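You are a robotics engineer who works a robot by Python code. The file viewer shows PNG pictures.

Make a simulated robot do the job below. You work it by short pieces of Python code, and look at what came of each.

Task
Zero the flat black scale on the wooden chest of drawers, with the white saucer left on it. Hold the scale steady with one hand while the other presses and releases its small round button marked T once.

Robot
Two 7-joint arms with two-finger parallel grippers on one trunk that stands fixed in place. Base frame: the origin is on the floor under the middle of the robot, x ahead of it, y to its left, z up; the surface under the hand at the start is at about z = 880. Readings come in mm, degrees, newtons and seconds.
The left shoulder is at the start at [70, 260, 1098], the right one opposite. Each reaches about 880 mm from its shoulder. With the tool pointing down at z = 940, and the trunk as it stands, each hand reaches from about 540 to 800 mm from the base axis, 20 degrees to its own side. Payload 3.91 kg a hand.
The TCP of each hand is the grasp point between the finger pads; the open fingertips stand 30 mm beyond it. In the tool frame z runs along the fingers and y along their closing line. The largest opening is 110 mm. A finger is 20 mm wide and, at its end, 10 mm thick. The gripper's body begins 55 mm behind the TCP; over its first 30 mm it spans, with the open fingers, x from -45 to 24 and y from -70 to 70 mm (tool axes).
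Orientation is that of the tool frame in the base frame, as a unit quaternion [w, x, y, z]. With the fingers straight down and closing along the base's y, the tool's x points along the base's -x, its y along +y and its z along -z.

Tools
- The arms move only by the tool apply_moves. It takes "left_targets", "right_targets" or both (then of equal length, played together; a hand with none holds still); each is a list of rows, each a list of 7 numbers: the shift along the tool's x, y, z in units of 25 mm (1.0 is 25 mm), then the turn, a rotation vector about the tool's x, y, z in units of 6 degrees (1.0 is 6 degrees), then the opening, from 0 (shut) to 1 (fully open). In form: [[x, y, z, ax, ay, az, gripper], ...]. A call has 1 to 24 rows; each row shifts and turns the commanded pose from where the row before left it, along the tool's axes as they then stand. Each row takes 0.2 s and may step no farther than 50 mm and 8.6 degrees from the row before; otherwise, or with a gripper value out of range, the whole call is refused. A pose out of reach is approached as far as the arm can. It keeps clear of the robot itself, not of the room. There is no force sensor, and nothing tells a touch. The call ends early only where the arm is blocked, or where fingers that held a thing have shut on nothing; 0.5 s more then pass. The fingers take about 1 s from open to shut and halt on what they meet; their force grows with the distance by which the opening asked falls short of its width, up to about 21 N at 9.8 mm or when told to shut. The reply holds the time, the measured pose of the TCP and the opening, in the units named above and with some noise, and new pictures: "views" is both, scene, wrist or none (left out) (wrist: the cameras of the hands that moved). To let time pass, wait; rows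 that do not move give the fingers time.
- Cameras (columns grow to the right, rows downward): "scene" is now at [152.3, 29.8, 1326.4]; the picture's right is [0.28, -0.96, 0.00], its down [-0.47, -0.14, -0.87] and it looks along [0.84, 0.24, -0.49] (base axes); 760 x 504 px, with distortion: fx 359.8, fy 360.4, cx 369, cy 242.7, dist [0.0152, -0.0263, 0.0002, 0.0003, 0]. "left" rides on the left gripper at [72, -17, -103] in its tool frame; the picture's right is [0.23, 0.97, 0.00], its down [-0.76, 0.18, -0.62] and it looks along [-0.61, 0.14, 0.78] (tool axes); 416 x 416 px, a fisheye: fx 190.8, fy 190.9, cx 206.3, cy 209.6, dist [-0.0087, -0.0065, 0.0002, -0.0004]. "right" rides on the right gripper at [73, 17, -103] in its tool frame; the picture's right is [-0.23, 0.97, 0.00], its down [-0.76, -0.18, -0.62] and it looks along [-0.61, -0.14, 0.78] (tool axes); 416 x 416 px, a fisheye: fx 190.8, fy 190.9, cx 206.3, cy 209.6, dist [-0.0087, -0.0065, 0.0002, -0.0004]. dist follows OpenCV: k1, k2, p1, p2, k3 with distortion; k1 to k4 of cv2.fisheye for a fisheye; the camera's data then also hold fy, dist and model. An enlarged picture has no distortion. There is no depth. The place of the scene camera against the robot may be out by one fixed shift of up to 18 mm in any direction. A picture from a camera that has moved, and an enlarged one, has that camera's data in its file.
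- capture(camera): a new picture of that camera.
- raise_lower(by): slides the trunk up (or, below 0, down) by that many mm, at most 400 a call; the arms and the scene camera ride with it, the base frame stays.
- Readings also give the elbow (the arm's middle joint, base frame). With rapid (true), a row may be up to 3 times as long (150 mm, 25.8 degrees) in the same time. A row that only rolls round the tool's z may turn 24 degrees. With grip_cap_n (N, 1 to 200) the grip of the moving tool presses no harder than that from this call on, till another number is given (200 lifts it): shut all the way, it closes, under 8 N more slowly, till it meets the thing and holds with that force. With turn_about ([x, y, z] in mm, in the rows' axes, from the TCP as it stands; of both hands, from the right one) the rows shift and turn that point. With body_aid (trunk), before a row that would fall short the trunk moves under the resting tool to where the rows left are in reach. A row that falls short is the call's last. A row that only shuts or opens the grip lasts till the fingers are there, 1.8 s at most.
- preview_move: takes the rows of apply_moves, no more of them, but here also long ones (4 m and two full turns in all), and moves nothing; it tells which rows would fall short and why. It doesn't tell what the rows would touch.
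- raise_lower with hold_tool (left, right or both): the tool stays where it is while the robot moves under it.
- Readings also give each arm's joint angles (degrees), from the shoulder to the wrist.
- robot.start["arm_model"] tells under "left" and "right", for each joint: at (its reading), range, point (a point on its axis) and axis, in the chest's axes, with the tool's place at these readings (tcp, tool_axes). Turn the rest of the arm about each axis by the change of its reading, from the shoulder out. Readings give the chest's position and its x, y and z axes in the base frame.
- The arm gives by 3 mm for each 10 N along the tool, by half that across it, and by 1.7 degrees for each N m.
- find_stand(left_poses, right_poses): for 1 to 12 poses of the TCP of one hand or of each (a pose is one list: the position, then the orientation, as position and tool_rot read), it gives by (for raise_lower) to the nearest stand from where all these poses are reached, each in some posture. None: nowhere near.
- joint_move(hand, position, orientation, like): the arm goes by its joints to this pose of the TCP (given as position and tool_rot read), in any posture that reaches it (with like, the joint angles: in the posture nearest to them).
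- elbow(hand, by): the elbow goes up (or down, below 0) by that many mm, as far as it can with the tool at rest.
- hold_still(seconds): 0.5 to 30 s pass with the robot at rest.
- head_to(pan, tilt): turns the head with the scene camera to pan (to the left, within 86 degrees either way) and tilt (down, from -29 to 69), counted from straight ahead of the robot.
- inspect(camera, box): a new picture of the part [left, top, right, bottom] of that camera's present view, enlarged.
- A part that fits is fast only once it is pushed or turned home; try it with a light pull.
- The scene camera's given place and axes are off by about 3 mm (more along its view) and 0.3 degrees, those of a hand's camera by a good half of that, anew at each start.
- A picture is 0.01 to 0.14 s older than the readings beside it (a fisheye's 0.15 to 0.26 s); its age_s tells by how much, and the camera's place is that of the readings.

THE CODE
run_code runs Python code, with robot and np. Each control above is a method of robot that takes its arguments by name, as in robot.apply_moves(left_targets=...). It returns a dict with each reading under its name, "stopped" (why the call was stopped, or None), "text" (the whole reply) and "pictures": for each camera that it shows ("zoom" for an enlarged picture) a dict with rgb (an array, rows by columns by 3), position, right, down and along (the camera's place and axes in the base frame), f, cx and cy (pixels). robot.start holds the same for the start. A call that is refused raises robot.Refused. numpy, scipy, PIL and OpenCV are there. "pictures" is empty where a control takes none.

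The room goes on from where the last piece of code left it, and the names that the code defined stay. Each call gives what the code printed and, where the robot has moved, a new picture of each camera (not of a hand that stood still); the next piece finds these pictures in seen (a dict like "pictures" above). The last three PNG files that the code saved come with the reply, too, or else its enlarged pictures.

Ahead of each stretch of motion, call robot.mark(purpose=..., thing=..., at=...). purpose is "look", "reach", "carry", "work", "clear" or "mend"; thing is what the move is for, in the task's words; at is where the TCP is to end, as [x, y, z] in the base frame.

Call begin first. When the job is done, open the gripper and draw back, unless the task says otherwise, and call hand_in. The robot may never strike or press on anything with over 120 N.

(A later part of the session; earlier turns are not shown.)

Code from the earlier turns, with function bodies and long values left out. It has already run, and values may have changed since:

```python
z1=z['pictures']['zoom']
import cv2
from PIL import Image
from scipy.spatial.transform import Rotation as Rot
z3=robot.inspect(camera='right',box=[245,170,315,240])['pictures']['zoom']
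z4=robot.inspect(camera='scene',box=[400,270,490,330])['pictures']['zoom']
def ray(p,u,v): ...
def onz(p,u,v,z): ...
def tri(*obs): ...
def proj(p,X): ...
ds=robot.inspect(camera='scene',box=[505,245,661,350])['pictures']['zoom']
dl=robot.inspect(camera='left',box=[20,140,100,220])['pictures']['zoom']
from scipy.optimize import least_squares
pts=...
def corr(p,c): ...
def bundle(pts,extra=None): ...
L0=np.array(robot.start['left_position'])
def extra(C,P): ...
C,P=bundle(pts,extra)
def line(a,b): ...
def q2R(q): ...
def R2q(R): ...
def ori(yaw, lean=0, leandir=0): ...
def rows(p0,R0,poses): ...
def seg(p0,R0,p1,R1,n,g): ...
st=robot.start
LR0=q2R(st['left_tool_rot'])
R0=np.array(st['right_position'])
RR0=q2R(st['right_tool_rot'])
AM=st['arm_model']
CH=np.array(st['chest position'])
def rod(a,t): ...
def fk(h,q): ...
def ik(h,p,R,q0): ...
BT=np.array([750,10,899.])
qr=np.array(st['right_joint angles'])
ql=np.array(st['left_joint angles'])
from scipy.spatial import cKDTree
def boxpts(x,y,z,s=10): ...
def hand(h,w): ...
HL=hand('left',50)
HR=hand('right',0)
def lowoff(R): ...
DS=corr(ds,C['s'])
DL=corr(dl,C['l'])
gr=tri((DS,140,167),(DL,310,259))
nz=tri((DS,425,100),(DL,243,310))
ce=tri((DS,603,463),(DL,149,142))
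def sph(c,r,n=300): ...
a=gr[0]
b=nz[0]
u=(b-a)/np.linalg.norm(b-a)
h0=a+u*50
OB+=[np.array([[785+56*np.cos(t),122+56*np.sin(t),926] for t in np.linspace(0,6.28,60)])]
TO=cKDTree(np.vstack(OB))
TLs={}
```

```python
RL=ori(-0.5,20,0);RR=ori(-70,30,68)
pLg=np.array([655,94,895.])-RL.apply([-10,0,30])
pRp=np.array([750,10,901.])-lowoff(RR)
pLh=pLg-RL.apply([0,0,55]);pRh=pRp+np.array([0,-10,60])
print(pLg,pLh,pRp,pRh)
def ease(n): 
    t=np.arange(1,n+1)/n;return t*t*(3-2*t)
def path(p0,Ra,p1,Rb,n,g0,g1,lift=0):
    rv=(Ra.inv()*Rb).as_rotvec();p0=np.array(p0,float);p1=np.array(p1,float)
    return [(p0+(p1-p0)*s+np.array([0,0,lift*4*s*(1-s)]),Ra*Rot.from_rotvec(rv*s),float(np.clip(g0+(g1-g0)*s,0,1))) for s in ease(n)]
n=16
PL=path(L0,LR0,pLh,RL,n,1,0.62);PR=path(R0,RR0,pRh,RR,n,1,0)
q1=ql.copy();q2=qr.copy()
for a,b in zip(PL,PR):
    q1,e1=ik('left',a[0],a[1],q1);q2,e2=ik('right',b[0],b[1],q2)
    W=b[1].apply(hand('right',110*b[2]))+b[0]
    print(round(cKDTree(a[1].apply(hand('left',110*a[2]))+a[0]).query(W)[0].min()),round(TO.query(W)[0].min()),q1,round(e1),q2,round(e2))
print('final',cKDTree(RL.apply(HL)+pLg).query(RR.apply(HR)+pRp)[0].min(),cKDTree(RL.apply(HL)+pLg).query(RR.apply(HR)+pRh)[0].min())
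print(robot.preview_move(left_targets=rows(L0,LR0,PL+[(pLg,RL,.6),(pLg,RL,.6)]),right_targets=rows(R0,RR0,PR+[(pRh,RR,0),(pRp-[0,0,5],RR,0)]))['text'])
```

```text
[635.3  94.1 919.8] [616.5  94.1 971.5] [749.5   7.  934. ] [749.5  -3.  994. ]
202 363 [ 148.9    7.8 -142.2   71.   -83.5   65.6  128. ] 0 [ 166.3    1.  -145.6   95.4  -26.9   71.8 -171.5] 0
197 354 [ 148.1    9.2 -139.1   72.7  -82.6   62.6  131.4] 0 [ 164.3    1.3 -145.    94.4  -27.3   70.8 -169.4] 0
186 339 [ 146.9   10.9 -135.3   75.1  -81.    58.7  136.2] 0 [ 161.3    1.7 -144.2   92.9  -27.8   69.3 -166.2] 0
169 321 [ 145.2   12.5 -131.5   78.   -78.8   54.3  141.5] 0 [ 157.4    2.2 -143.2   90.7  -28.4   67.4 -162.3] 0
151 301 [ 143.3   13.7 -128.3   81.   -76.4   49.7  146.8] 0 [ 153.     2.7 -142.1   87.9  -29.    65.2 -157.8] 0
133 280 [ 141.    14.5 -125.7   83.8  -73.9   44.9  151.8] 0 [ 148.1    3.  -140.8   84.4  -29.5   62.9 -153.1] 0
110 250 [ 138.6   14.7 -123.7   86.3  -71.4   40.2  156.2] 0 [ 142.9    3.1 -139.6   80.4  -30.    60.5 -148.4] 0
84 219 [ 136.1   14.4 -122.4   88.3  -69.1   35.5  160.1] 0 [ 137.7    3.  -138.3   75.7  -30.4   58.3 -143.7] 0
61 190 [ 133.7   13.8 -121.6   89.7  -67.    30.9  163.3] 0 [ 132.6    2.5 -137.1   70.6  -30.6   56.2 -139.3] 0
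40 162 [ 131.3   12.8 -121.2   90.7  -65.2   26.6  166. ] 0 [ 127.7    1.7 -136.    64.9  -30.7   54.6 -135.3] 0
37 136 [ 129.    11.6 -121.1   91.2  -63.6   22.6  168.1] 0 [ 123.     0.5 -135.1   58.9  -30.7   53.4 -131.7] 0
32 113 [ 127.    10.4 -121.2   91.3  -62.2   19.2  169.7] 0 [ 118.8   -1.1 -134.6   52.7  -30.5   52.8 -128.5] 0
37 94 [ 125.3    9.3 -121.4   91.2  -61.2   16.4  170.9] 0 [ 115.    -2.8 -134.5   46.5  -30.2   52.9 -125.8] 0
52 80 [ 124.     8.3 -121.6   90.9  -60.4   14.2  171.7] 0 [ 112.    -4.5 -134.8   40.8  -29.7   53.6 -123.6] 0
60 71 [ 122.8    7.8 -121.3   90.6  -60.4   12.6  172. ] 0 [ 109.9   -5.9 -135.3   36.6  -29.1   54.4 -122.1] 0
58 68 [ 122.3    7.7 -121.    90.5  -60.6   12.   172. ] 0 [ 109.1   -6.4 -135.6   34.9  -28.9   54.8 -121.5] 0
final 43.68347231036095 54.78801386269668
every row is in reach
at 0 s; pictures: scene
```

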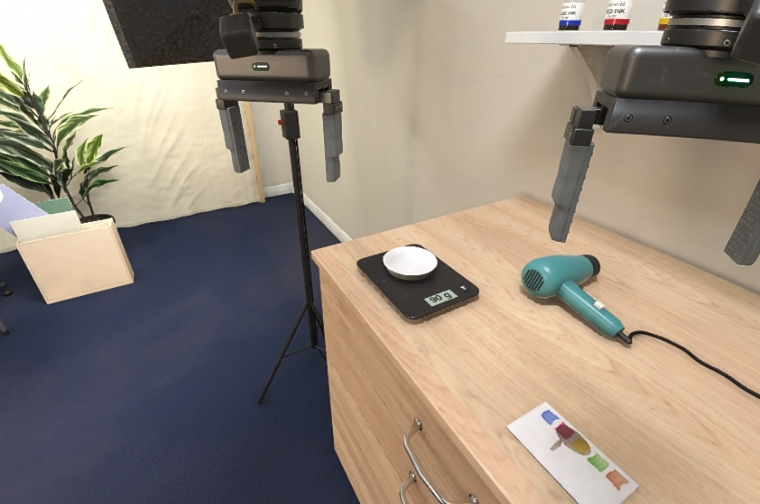

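```python
robot.mark(purpose='reach',thing='the flat black scale (left hand) and its button marked T (right hand)',at=[float(v) for v in pLh])
r=robot.apply_moves(left_targets=rows(L0,LR0,PL),right_targets=rows(R0,RR0,PR))
print(r['text'])
cL=(pLh.copy(),RL);cR=(pRh.copy(),RR)
```

```text
time_s: 3.7
left_position: [616.5, 95.2, 971.4]
left_tool_rot: [0.173, 0.004, 0.985, -0.001]
left_width: 68.1
left_joint angles: [120.5, 8.8, -117.8, 89.9, -63.8, 10.5, 170.5]
left_elbow: [401.4, 290.2, 1276.8]
right_position: [749.4, -3.0, 993.7]
right_tool_rot: [-0.059, 0.555, 0.791, 0.25]
right_width: 0.0
right_joint angles: [108.9, -6.8, -136.2, 34.2, -28.4, 55.4, -120.9]
right_elbow: [429.5, -193.3, 1198.8]
left joints allow a turn about the tool's z of: [350.0, -10.0]
right joints allow a turn about the tool's z of: [310.0, -60.0]
trunk travel left (down, up): [-608.0, 332.0]
chest position: [1.5, 0.8, 1098.0]
chest axes: [[1.0, 0.0, -0.0003], [0.0, 1.0, -0.0001], [0.0003, 0.0001, 1.0]]
head pan, tilt: [16.2, 29.4]
at 4 s; pictures: scene, right, left
```

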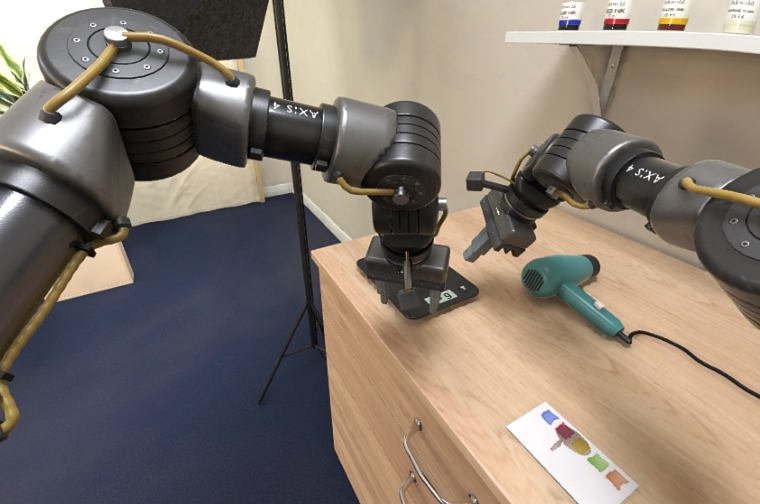

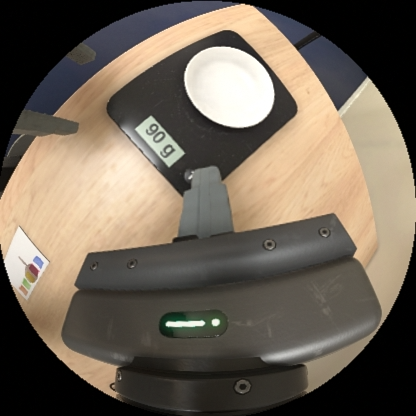

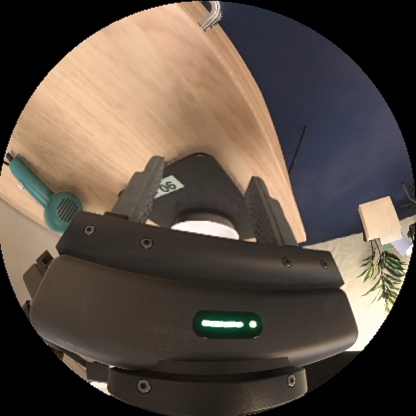

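```python
hl=robot.inspect(camera='left',box=[145,125,255,235])['pictures']['zoom']
hr=robot.inspect(camera='right',box=[120,105,220,205])['pictures']['zoom']
hs=robot.inspect(camera='scene',box=[410,232,520,305])['pictures']['zoom']
def save(p,name,k=2):
    im=Image.fromarray(np.asarray(p['rgb'],np.uint8));im.resize((im.width*k,im.height*k),Image.LANCZOS).save(name)
save(hl,'hl.png');save(hr,'hr.png');save(hs,'hs.png',1)
H1=dict(seen);r1=r
```

```text
at 4 s; pictures: hl.png, hr.png, hs.png
```

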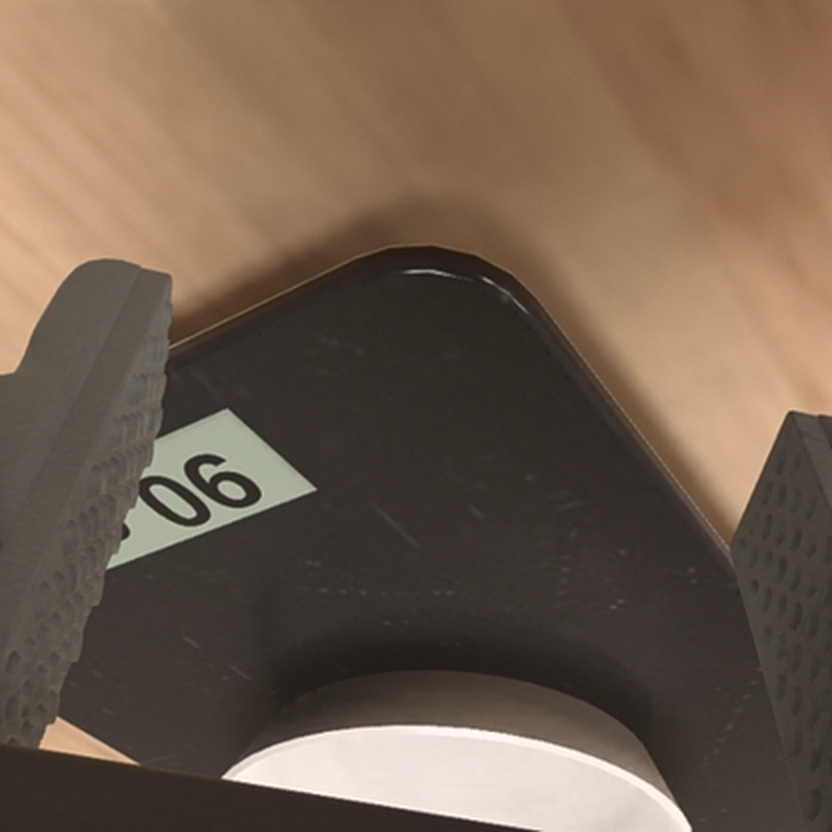

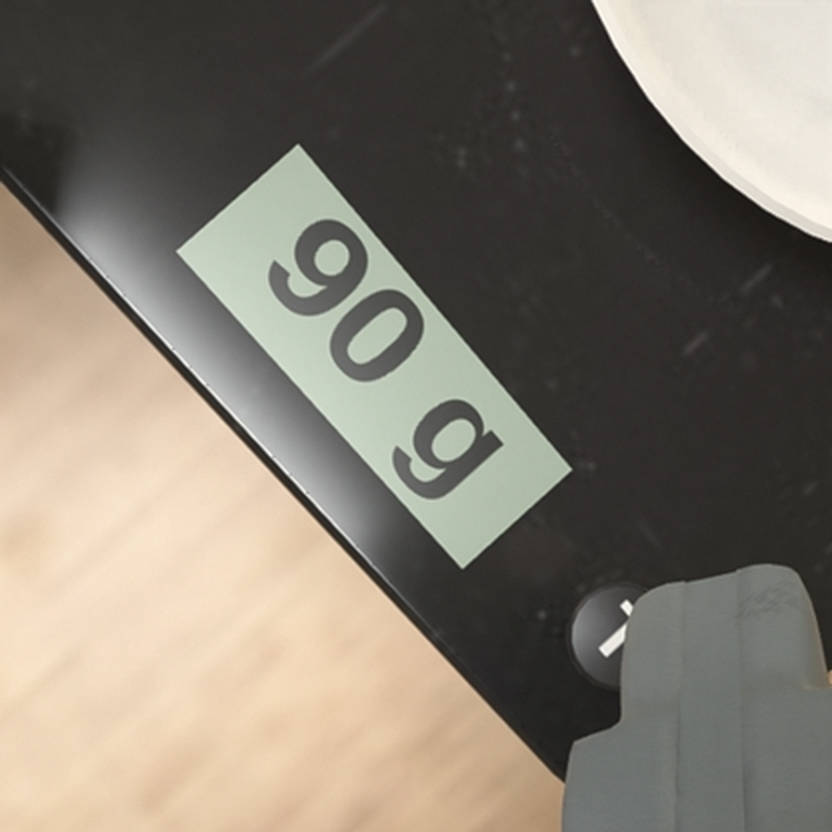

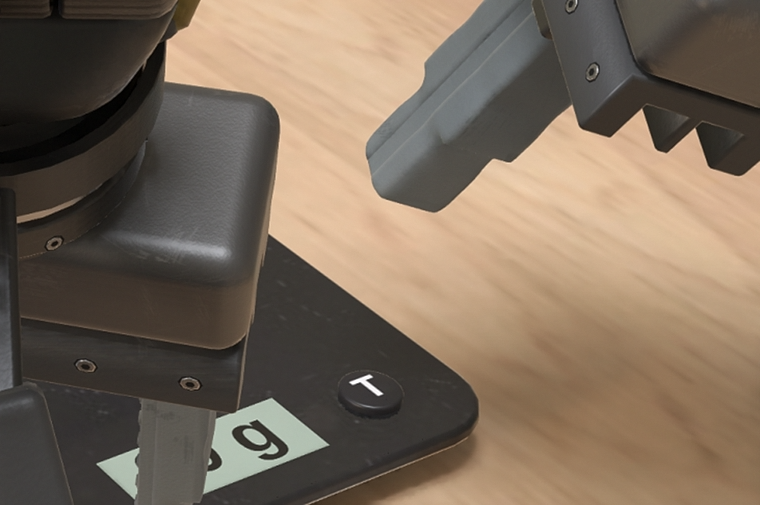

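```python
pts2={k:list(v) for k,v in pts.items()}
h=lambda u,v:(u/2-.25,v/2-.25)
pts2['dTR']+=[('r',hr,*h(573,469)),('s',hs,272,398)]
pts2['dBR']+=[('r',hr,*h(464,570)),('s',hs,329,444)]
pts2['dBL']+=[('r',hr,*h(176,251)),('l',hl,*h(228,408))]
pts2['dTL']=[('r',hr,*h(298,143)),('l',hl,*h(317,490)),('s',z4,204,244),('s',hs,96,463)]
pts2['Tfoot']=[('r',hr,*h(603,653)),('s',z4,549,161),('s',hs,379.5,394.5),('r',z3,115.5,254)]
pts2['Tleft']=[('r',hr,*h(623,603)),('s',z4,513,146),('s',hs,350.5,382.5)]
del pts2['btn']
C,P=bundle(pts2,extra)
zt=P['dTR'][2];zb=(P['Tfoot'][2]+P['Tleft'][2])/2
HRc=corr(hr,C['r']);HLc=corr(hl,C['l']);HSc=corr(hs,C['s']);Z4=corr(z4,C['s']);Z1=corr(z1,C['s'])
Q=np.array([onz(HRc,*h(u,v),zb-.5) for u,v in [(571,637),(585,598),(625,583),(588,675),(615,688)]])
s=least_squares(lambda x:np.linalg.norm(Q[:,:2]-x[:2],axis=1)-x[2],[750,10,9]);print('button',s.x,zb,onz(Z4,538,154,zb))
# outline from above (right camera)
Rc=corr(H1['right'],C['r'])
print('near edge top',[onz(HRc,*h(u,v),zt-2) for u,v in [(0,181),(280,478),(562,779)]])
for zz in (zt-2,zt-5,zt-8):
    print(round(zz,1),'L',[onz(HLc,*h(u,v),zz)[:2] for u,v in [(172,346),(355,258),(435,245),(535,296),(728,545)]])
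    print('   S',[onz(Z4,u,v,zz)[:2] for u,v in [(640,222),(400,321),(170,412),(115,418),(0,352)]])
Rm=q2R(r1['right_tool_rot']);pm=np.array(r1['right_position'])
for c in ([-10,-10,30],[10,-10,30],[10,10,30],[10,0,30]): print(c,pm+Rm.apply(c),proj(HSc,pm+Rm.apply(c)),proj(HRc,pm+Rm.apply(c))*2)
hr2=robot.inspect(camera='right',box=[85,50,185,150])['pictures']['zoom'];save(hr2,'hr2.png')
hs2=robot.inspect(camera='scene',box=[395,285,485,330])['pictures']['zoom']
im=np.asarray(hs2['rgb'],float);Image.fromarray((255*(im/255)**0.55).astype(np.uint8)).resize((im.shape[1]*2,im.shape[0]*2),Image.LANCZOS).save('hs2.png')
```

```text
cost 18.663884522187605 {'s': [6.05, 1.94, 13.48, -0.03, -0.02, -0.02], 'l': [-0.9, -0.59, 1.37, -0.38, -0.16, -0.36], 'r': [-1.34, 1.1, -1.44, -0.13, 0.12, 0.09]}
cA [492.  -62.1 882.5] [0.8 0.9 1.4]
cB [ 545.5 -115.5  882.6] [0.9 0.9 1.5]
cC [ 456.2 -205.8  882.7] [0.8 1.1 1.5]
cD [ 402.7 -150.9  882.5] [0.8 1.1 1.5]
sw [ 735.4 -213.7  926.7] [2.  1.6 2.2]
dTR [745.3  34.6 899.3] [0.9 0.7 1.2]
dBR [728.3  17.8 899.3] [0.9 0.7 1.2]
dBL [686.2  60.4 899.3] [0.9 0.8 1.2]
tc [833.7 365.  880.9] [3.3 2.2 2. ]
scr [797.2 222.1 899.3] [1.5 1.1 1.2]
dTL [703.3  77.3 899.5] [0.9 0.8 1.2]
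Tfoot [750.8   5.7 902.3] [1.  0.7 1.5]
Tleft [753.7  14.  902.9] [1.  0.7 1.5]
button [754.    8.6   8.6] 902.603999283891 [752.7   8.5 902.6]
near edge top [array([662.8,  67.6, 897.3]), array([700.2,  29.9, 897.3]), array([745.4, -16. , 897.3])]
897.3 L [array([676.6,  50.5]), array([650.2,  76.7]), array([644.6,  87.6]), array([649.9, 103.8]), array([699.2, 153.5])]
   S [array([740.6, -15.1]), array([691.1,  33.1]), array([648.7,  75.7]), array([643.7,  86.2]), array([657.3, 113.1])]
894.3 L [array([679.9,  49.9]), array([653. ,  76.7]), array([647.2,  87.8]), array([652.7, 104.4]), array([702.9, 155.1])]
   S [array([744.7, -15.4]), array([694.8,  33.1]), array([652.1,  76. ]), array([647.1,  86.6]), array([660.8, 113.7])]
891.3 L [array([683.2,  49.4]), array([655.7,  76.7]), array([649.9,  88. ]), array([655.5, 104.9]), array([706.7, 156.6])]
   S [array([748.9, -15.7]), array([698.6,  33.2]), array([655.6,  76.4]), array([650.6,  87.1]), array([664.4, 114.3])]
[-10, -10, 30] [749.6  -0.2 960.6] [432.6 223.4] [664.4 722.1]
[10, -10, 30] [742.1  16.7 968.1] [368.7 204.7] [619.3 575.5]
[10, 10, 30] [760.2  21.9 974.7] [356.2 145.9] [793.5 537.1]
[10, 0, 30] [751.2  19.3 971.4] [362.4 175. ] [705.6 556.5]
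at 4 s; pictures: hr2.png, hs2.png
```

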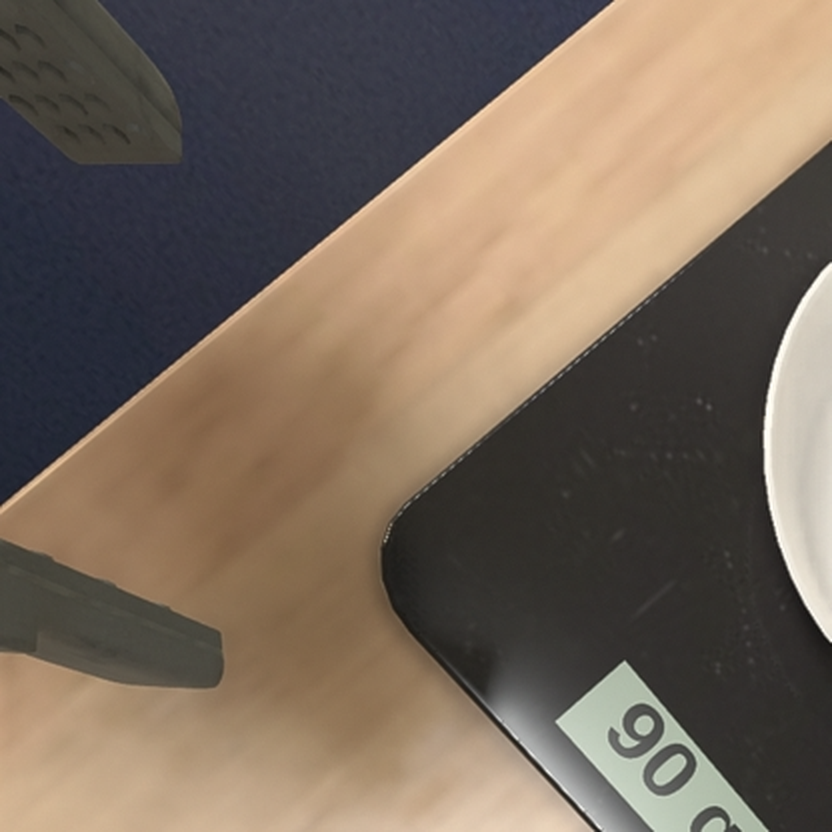

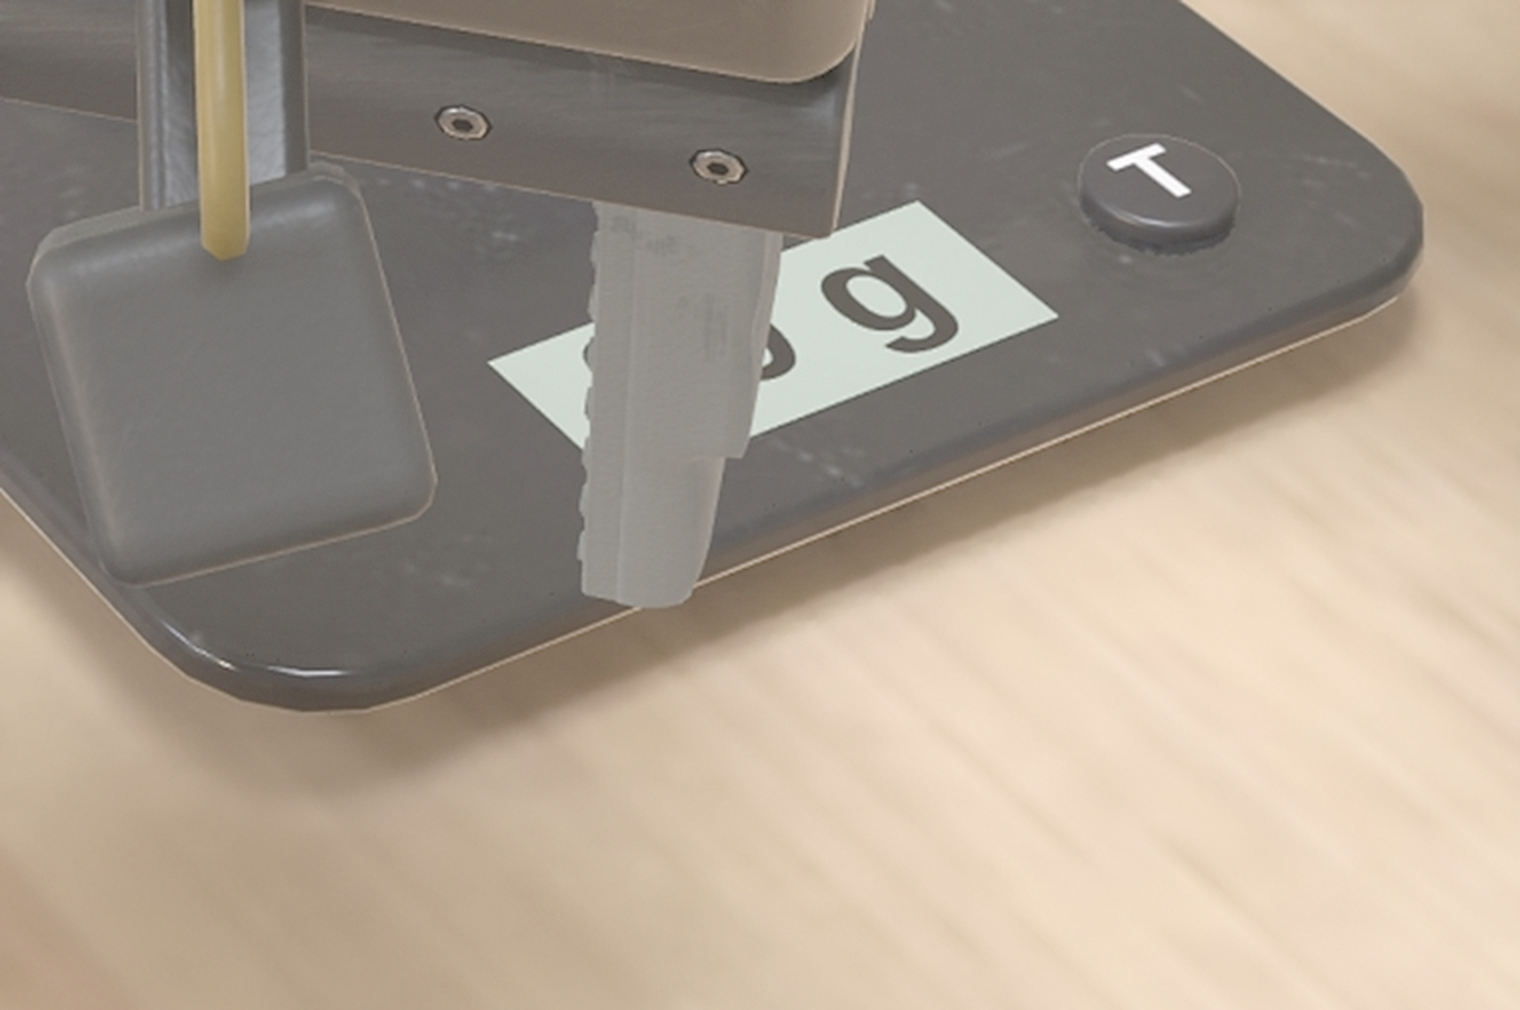

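```python
H2=corr(hr2,C['r'])
print([onz(H2,*h(u,v),zt-1.5) for u,v in [(410,502),(600,338),(830,141),(381,560)]],[onz(H2,*h(u,v),zt-3) for u,v in [(420,642),(588,830)]])
Lm=q2R(r1['left_tool_rot']);plm=np.array(r1['left_position']);w=r1['left_width']/2
for c in ([10,-w,30],[-10,-w,30],[10,w,30],[-10,w,30]): print(c,plm+Lm.apply(c),proj(H2,plm+Lm.apply(c))*2,proj(HLc,plm+Lm.apply(c))*2)
print(hl['position'],H1['left']['position'],hr['position'],hr2['position'])
```

```text
[array([655.2, 105.7, 897.8]), array([698.1, 148. , 897.8]), array([751.7, 200.6, 897.8]), array([648.3,  92.3, 897.8])] [array([655.2,  75.9, 896.3]), array([693.4,  34.8, 896.3])]
[10, -34.05, 30] [617.   61.1 939.8] [107.1 613.6] [199.5 269.4]
[-10, -34.05, 30] [635.8  61.  946.6] [208.2 616.6] [181.9 431.1]
[10, 34.05, 30] [617.6 129.2 939.8] [ 52.3 155.1] [801.6 401.9]
[-10, 34.05, 30] [636.4 129.1 946.6] [163.6 151.5] [738.7 543.8]
[ 513.9   78.3 1044.5] [ 513.9   78.3 1044.5] [ 719.    14.4 1114. ] [ 719.    14.4 1114. ]
at 4 s; pictures: none, as the robot has not moved
```

```python
pLg=np.array([660,91.3,895.3])-RL.apply([-10,0,30])
robot.mark(purpose='reach',thing='near corner of the flat black scale',at=[float(v) for v in pLg])
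r=robot.apply_moves(left_targets=rows(*cL,path(*cL,pLg,RL,6,.62,.62)))
cL=(pLg.copy(),RL);print(r['text']);r2=r
a=robot.inspect(camera='left',box=[135,125,285,275])['pictures']['zoom'];save(a,'a.png')
b=robot.inspect(camera='right',box=[75,60,175,160])['pictures']['zoom'];save(b,'b.png')
```

```text
time_s: 5.4
left_position: [640.1, 91.9, 919.7]
left_tool_rot: [0.173, 0.004, 0.985, -0.001]
left_width: 68.1
left_joint angles: [112.8, 7.6, -117.2, 83.4, -63.5, 5.8, 166.0]
left_elbow: [423.8, 283.0, 1232.5]
right_position: [749.1, -2.9, 994.0]
right_tool_rot: [-0.059, 0.554, 0.792, 0.25]
right_width: 0.0
right_joint angles: [109.0, -6.8, -136.2, 34.3, -28.4, 55.4, -120.9]
right_elbow: [429.5, -193.3, 1198.8]
left joints allow a turn about the tool's z of: [350.0, -10.0]
trunk travel left (down, up): [-608.0, 332.0]
chest position: [1.4, 0.7, 1097.4]
chest axes: [[1.0, 0.0, -0.0002], [0.0, 1.0, 0.0], [0.0002, 0.0, 1.0]]
head pan, tilt: [16.2, 29.4]
at 5 s; pictures: scene, left, a.png, b.png
```

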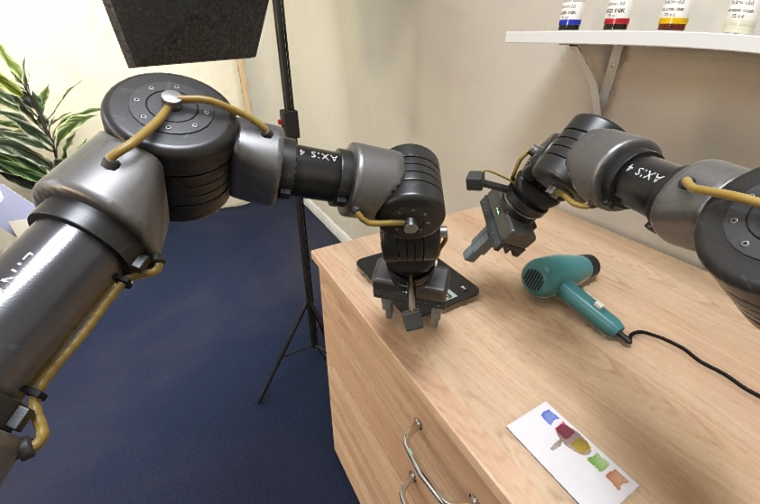

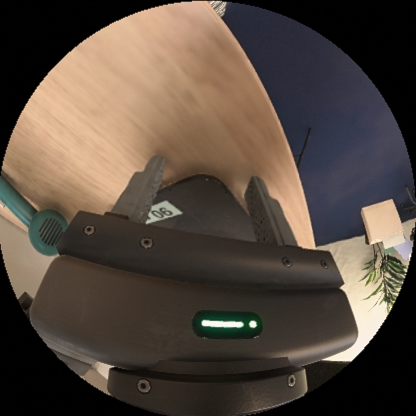

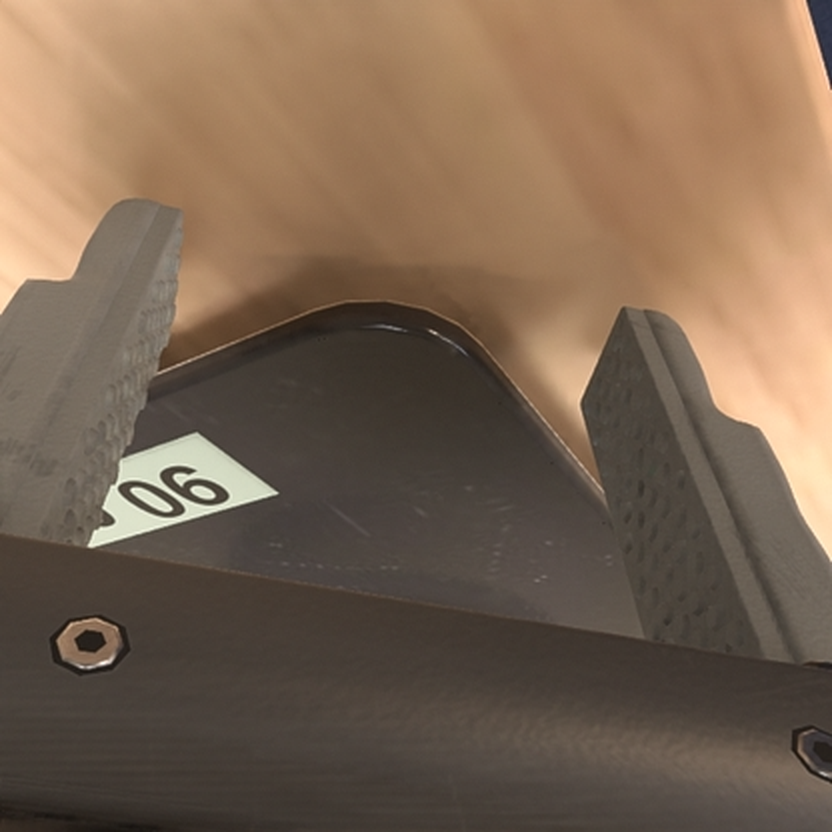

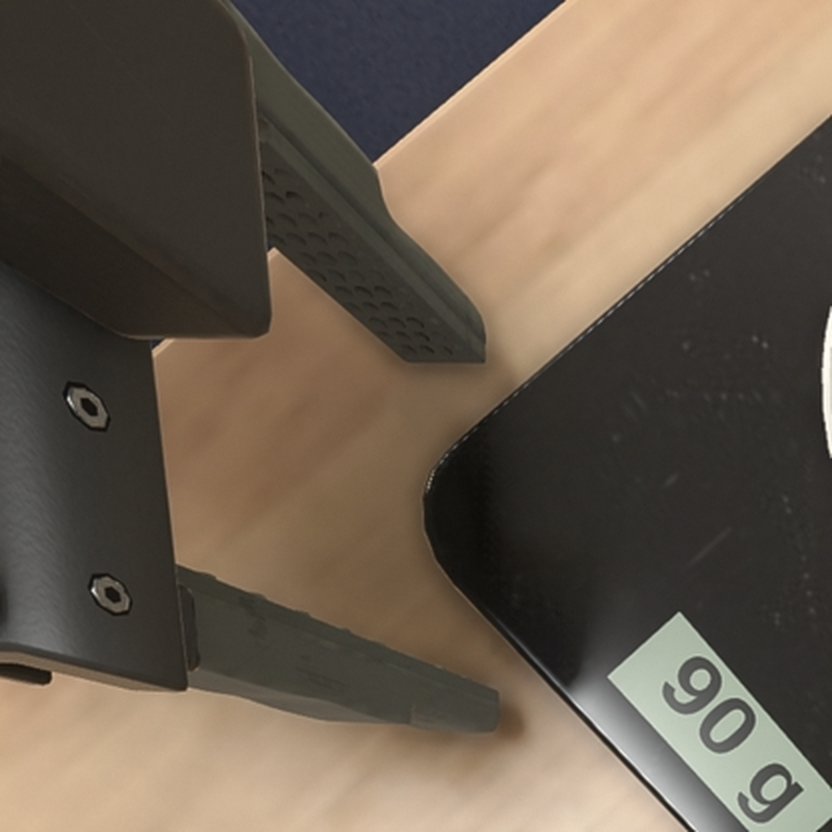

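```python
robot.mark(purpose='work',thing='hold the flat black scale steady by its corner',at=[float(v) for v in pLg])
r=robot.apply_moves(left_targets=[[0,0,0,0,0,0,0.25]],grip_cap_n=6)
print(r['text'],r['stopped']);r3=r
a=robot.inspect(camera='left',box=[135,125,285,275])['pictures']['zoom'];save(a,'a.png')
b=robot.inspect(camera='right',box=[85,70,185,170])['pictures']['zoom'];save(b,'b.png')
```

```text
time_s: 8.3
left_position: [639.9, 90.7, 919.8]
left_tool_rot: [0.174, 0.004, 0.985, 0.002]
left_width: 37.6
left_joint angles: [112.8, 7.4, -117.1, 83.4, -63.8, 5.7, 166.2]
left_elbow: [423.0, 282.8, 1230.5]
right_position: [749.0, -3.2, 993.0]
right_tool_rot: [-0.058, 0.554, 0.791, 0.251]
right_width: 0.0
right_joint angles: [108.9, -6.8, -136.2, 34.2, -28.4, 55.4, -120.9]
right_elbow: [429.5, -193.3, 1198.8]
left joints allow a turn about the tool's z of: [350.0, -10.0]
trunk travel left (down, up): [-608.0, 332.0]
chest position: [1.0, 0.7, 1097.4]
chest axes: [[1.0, -0.0001, 0.0002], [0.0001, 1.0, 0.0], [-0.0002, 0.0, 1.0]]
head pan, tilt: [16.2, 29.4] None
at 8 s; pictures: scene, left, a.png, b.png
```

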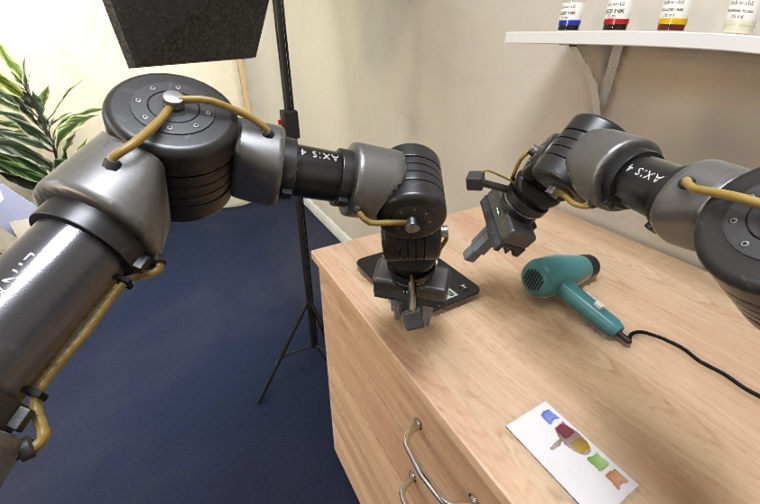

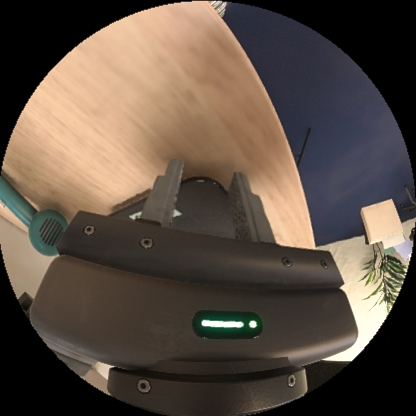

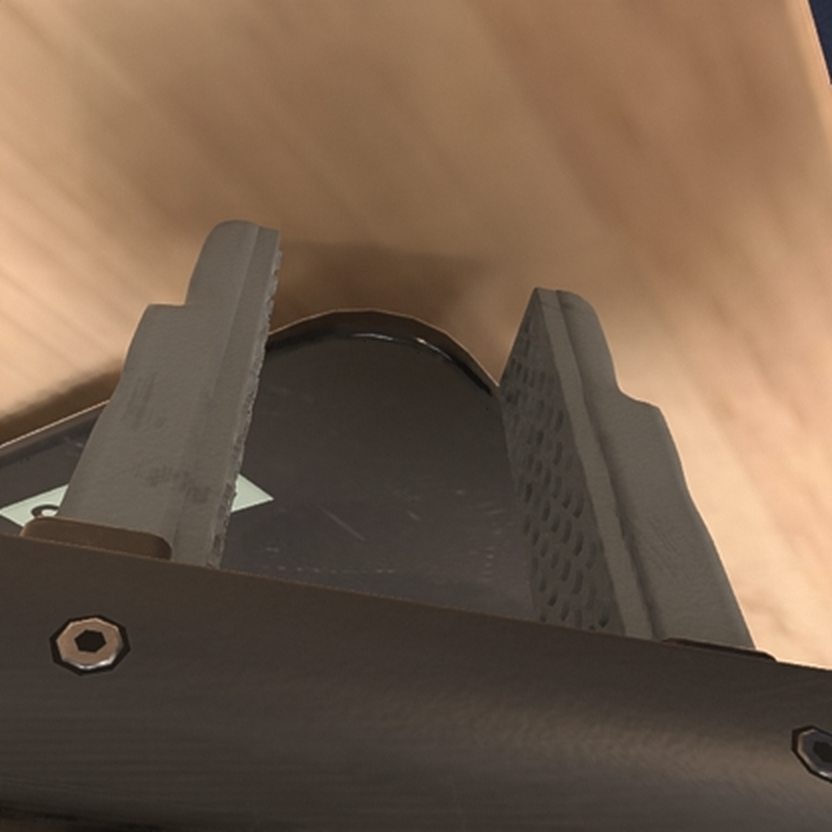

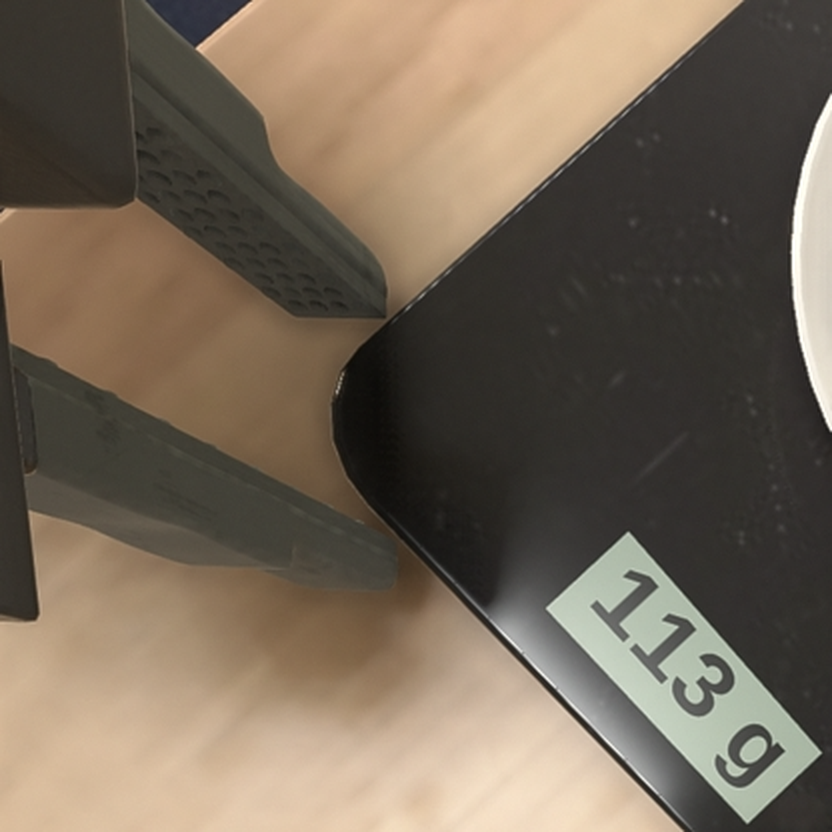

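```python
def watch(n,dt,box=[105,95,195,185],name='w.png'):
    ims=[]
    for i in range(n):
        rr=robot.hold_still(seconds=dt)
        p=robot.inspect(camera='right',box=box)['pictures']['zoom'];ims.append(cv2.resize(np.asarray(p['rgb'],np.uint8),(300,300),interpolation=cv2.INTER_AREA))
        print(rr['time_s'],rr['left_position'],rr['left_width'],rr['right_position'])
    while len(ims)%4: ims.append(ims[0]*0)
    Image.fromarray(np.vstack([np.hstack(ims[i:i+4]) for i in range(0,len(ims),4)])).save(name)
    return p
pw=watch(4,0.5)
```

```text
8.9 [639.9, 90.7, 919.9] 35.0 [748.9, -3.0, 992.9]
9.5 [639.6, 90.6, 919.9] 31.6 [748.9, -3.1, 992.9]
10.0 [639.7, 90.6, 920.1] 28.8 [748.8, -3.2, 993.1]
10.5 [639.7, 90.6, 920.1] 28.7 [748.7, -3.2, 993.1]
at 10 s; pictures: scene, left, w.png
```

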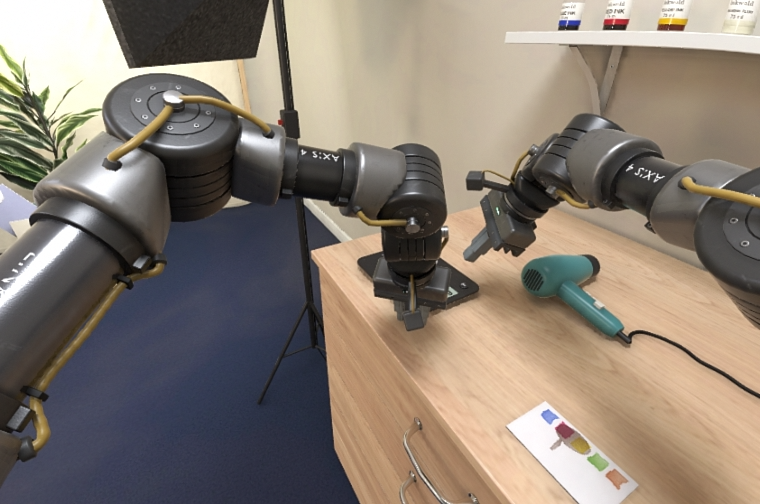

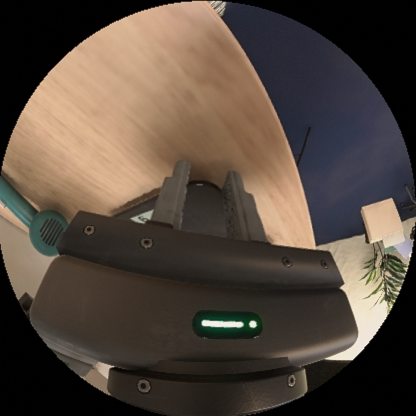

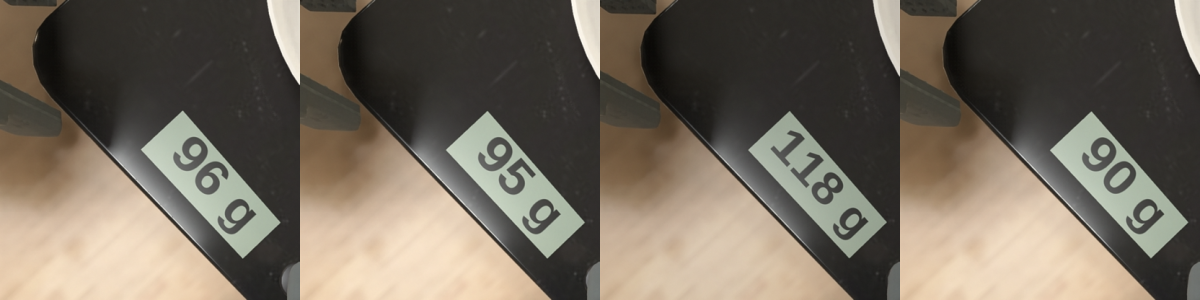

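```python
pw=watch(2,0.5)
a=robot.inspect(camera='left',box=[172,152,242,222])['pictures']['zoom'];save(a,'a.png')
b=robot.inspect(camera='right',box=[88,80,142,134])['pictures']['zoom'];save(b,'b.png')
```

```text
11.0 [639.7, 90.6, 920.1] 28.7 [748.7, -3.1, 993.1]
11.5 [639.7, 90.6, 920.1] 28.7 [748.7, -3.1, 993.1]
at 12 s; pictures: scene, w.png, a.png, b.png
```

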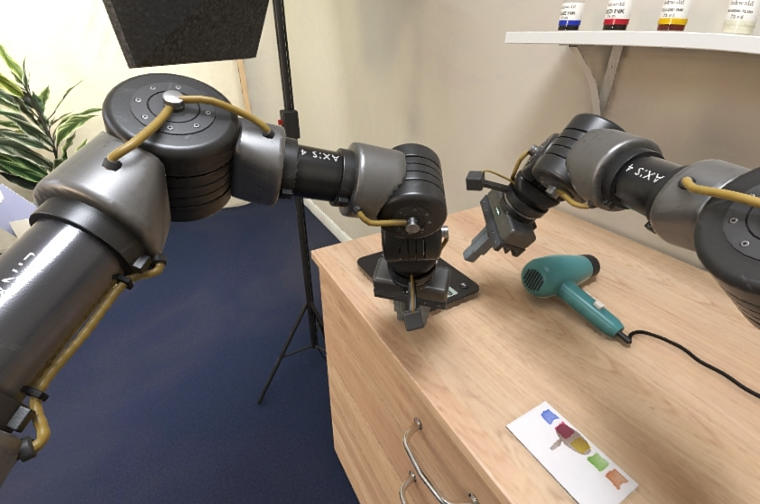

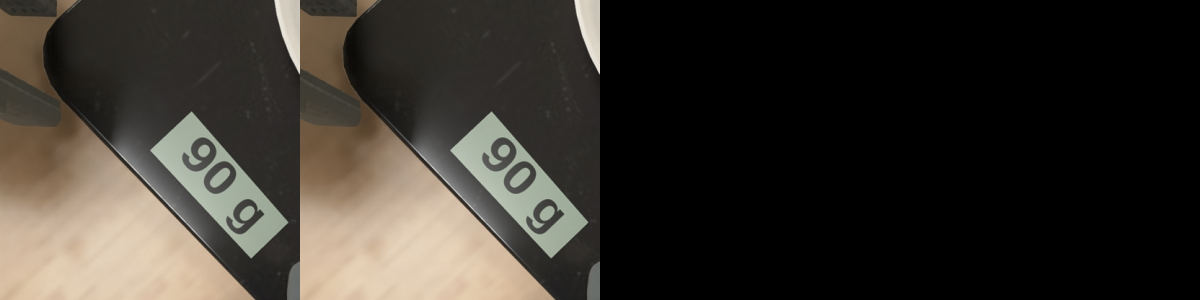

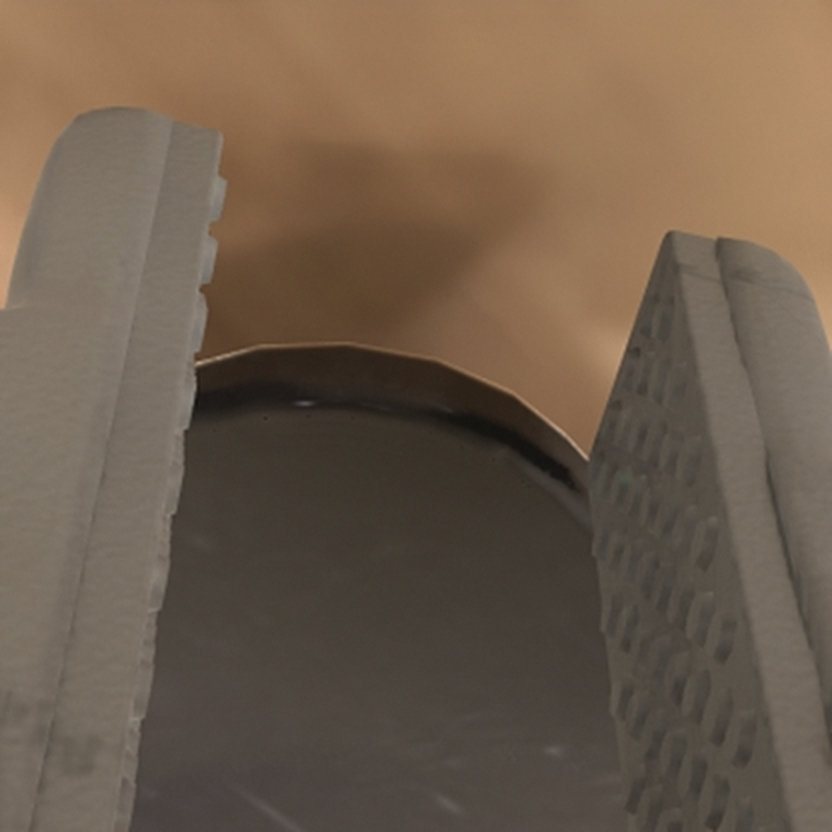

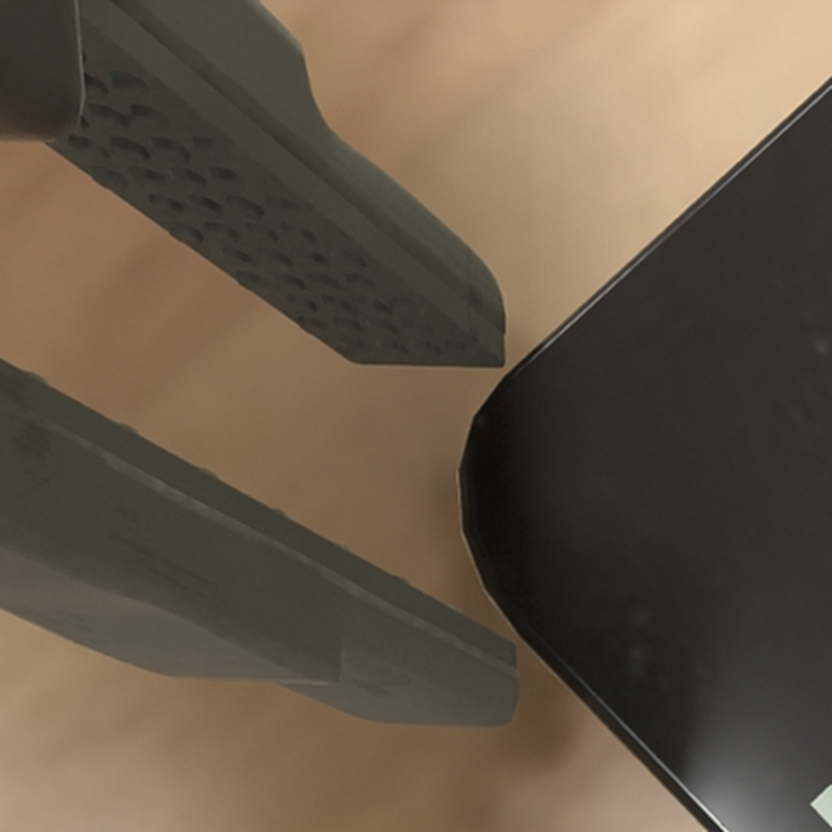

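```python
import os,glob
fl=sorted(glob.glob('*zoom*.png'));print(fl[-16:])
b2=robot.inspect(camera='right',box=[85,70,185,170])['pictures']['zoom']
ims=[cv2.resize(np.array(Image.open(f).convert('RGB')),(200,200)) for f in fl[-12:]]
Image.fromarray(np.vstack([np.hstack(ims[:6]),np.hstack(ims[6:])])).save('idx.png')
```

```text
[]
Traceback (most recent call last):
  File "code22", line 6, in <module>
    Image.fromarray(np.vstack([np.hstack(ims[:6]),np.hstack(ims[6:])])).save('idx.png')
                               ~~~~~~~~~^^^^^^^^^
ValueError: need at least one array to concatenate
at 12 s; pictures: 064_zoom.png
```

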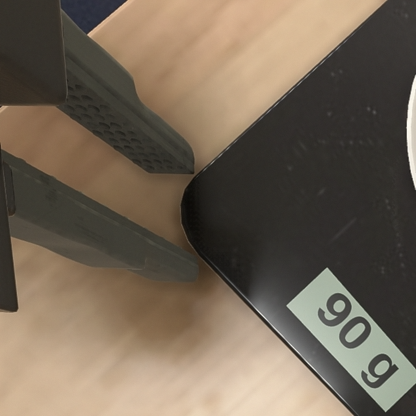

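```python
save(b2,'b.png')
def disp_corners(p):
    im=np.asarray(p['rgb'],float);m=((im[...,1]>im[...,0]+3)&(im[...,1]>im[...,2]+5)&(im[...,1]>110)).astype(np.uint8)
    m=cv2.morphologyEx(m,cv2.MORPH_OPEN,np.ones((2,2),np.uint8))
    c=max(cv2.findContours(m,cv2.RETR_EXTERNAL,cv2.CHAIN_APPROX_NONE)[0],key=cv2.contourArea)[:,0]
    pc=corr(p,C['r']);W=np.array([onz(pc,u,v,zt)[:2] for u,v in c],np.float32)
    return cv2.minAreaRect(W)
print(disp_corners(hr))
c2=robot.inspect(camera='right',box=[120,105,220,205])['pictures']['zoom'];save(c2,'c.png')
print(disp_corners(c2))
s2=robot.inspect(camera='scene',box=[385,270,490,340])['pictures']['zoom'];save(s2,'s.png',2)
```

```text
((715.9032592773438, 47.29338836669922), (24.199426651000977, 60.03911209106445), 44.34521484375)
((723.2386474609375, 45.82557678222656), (24.265636444091797, 60.346397399902344), 46.11714553833008)
at 12 s; pictures: b.png, c.png, s.png
```

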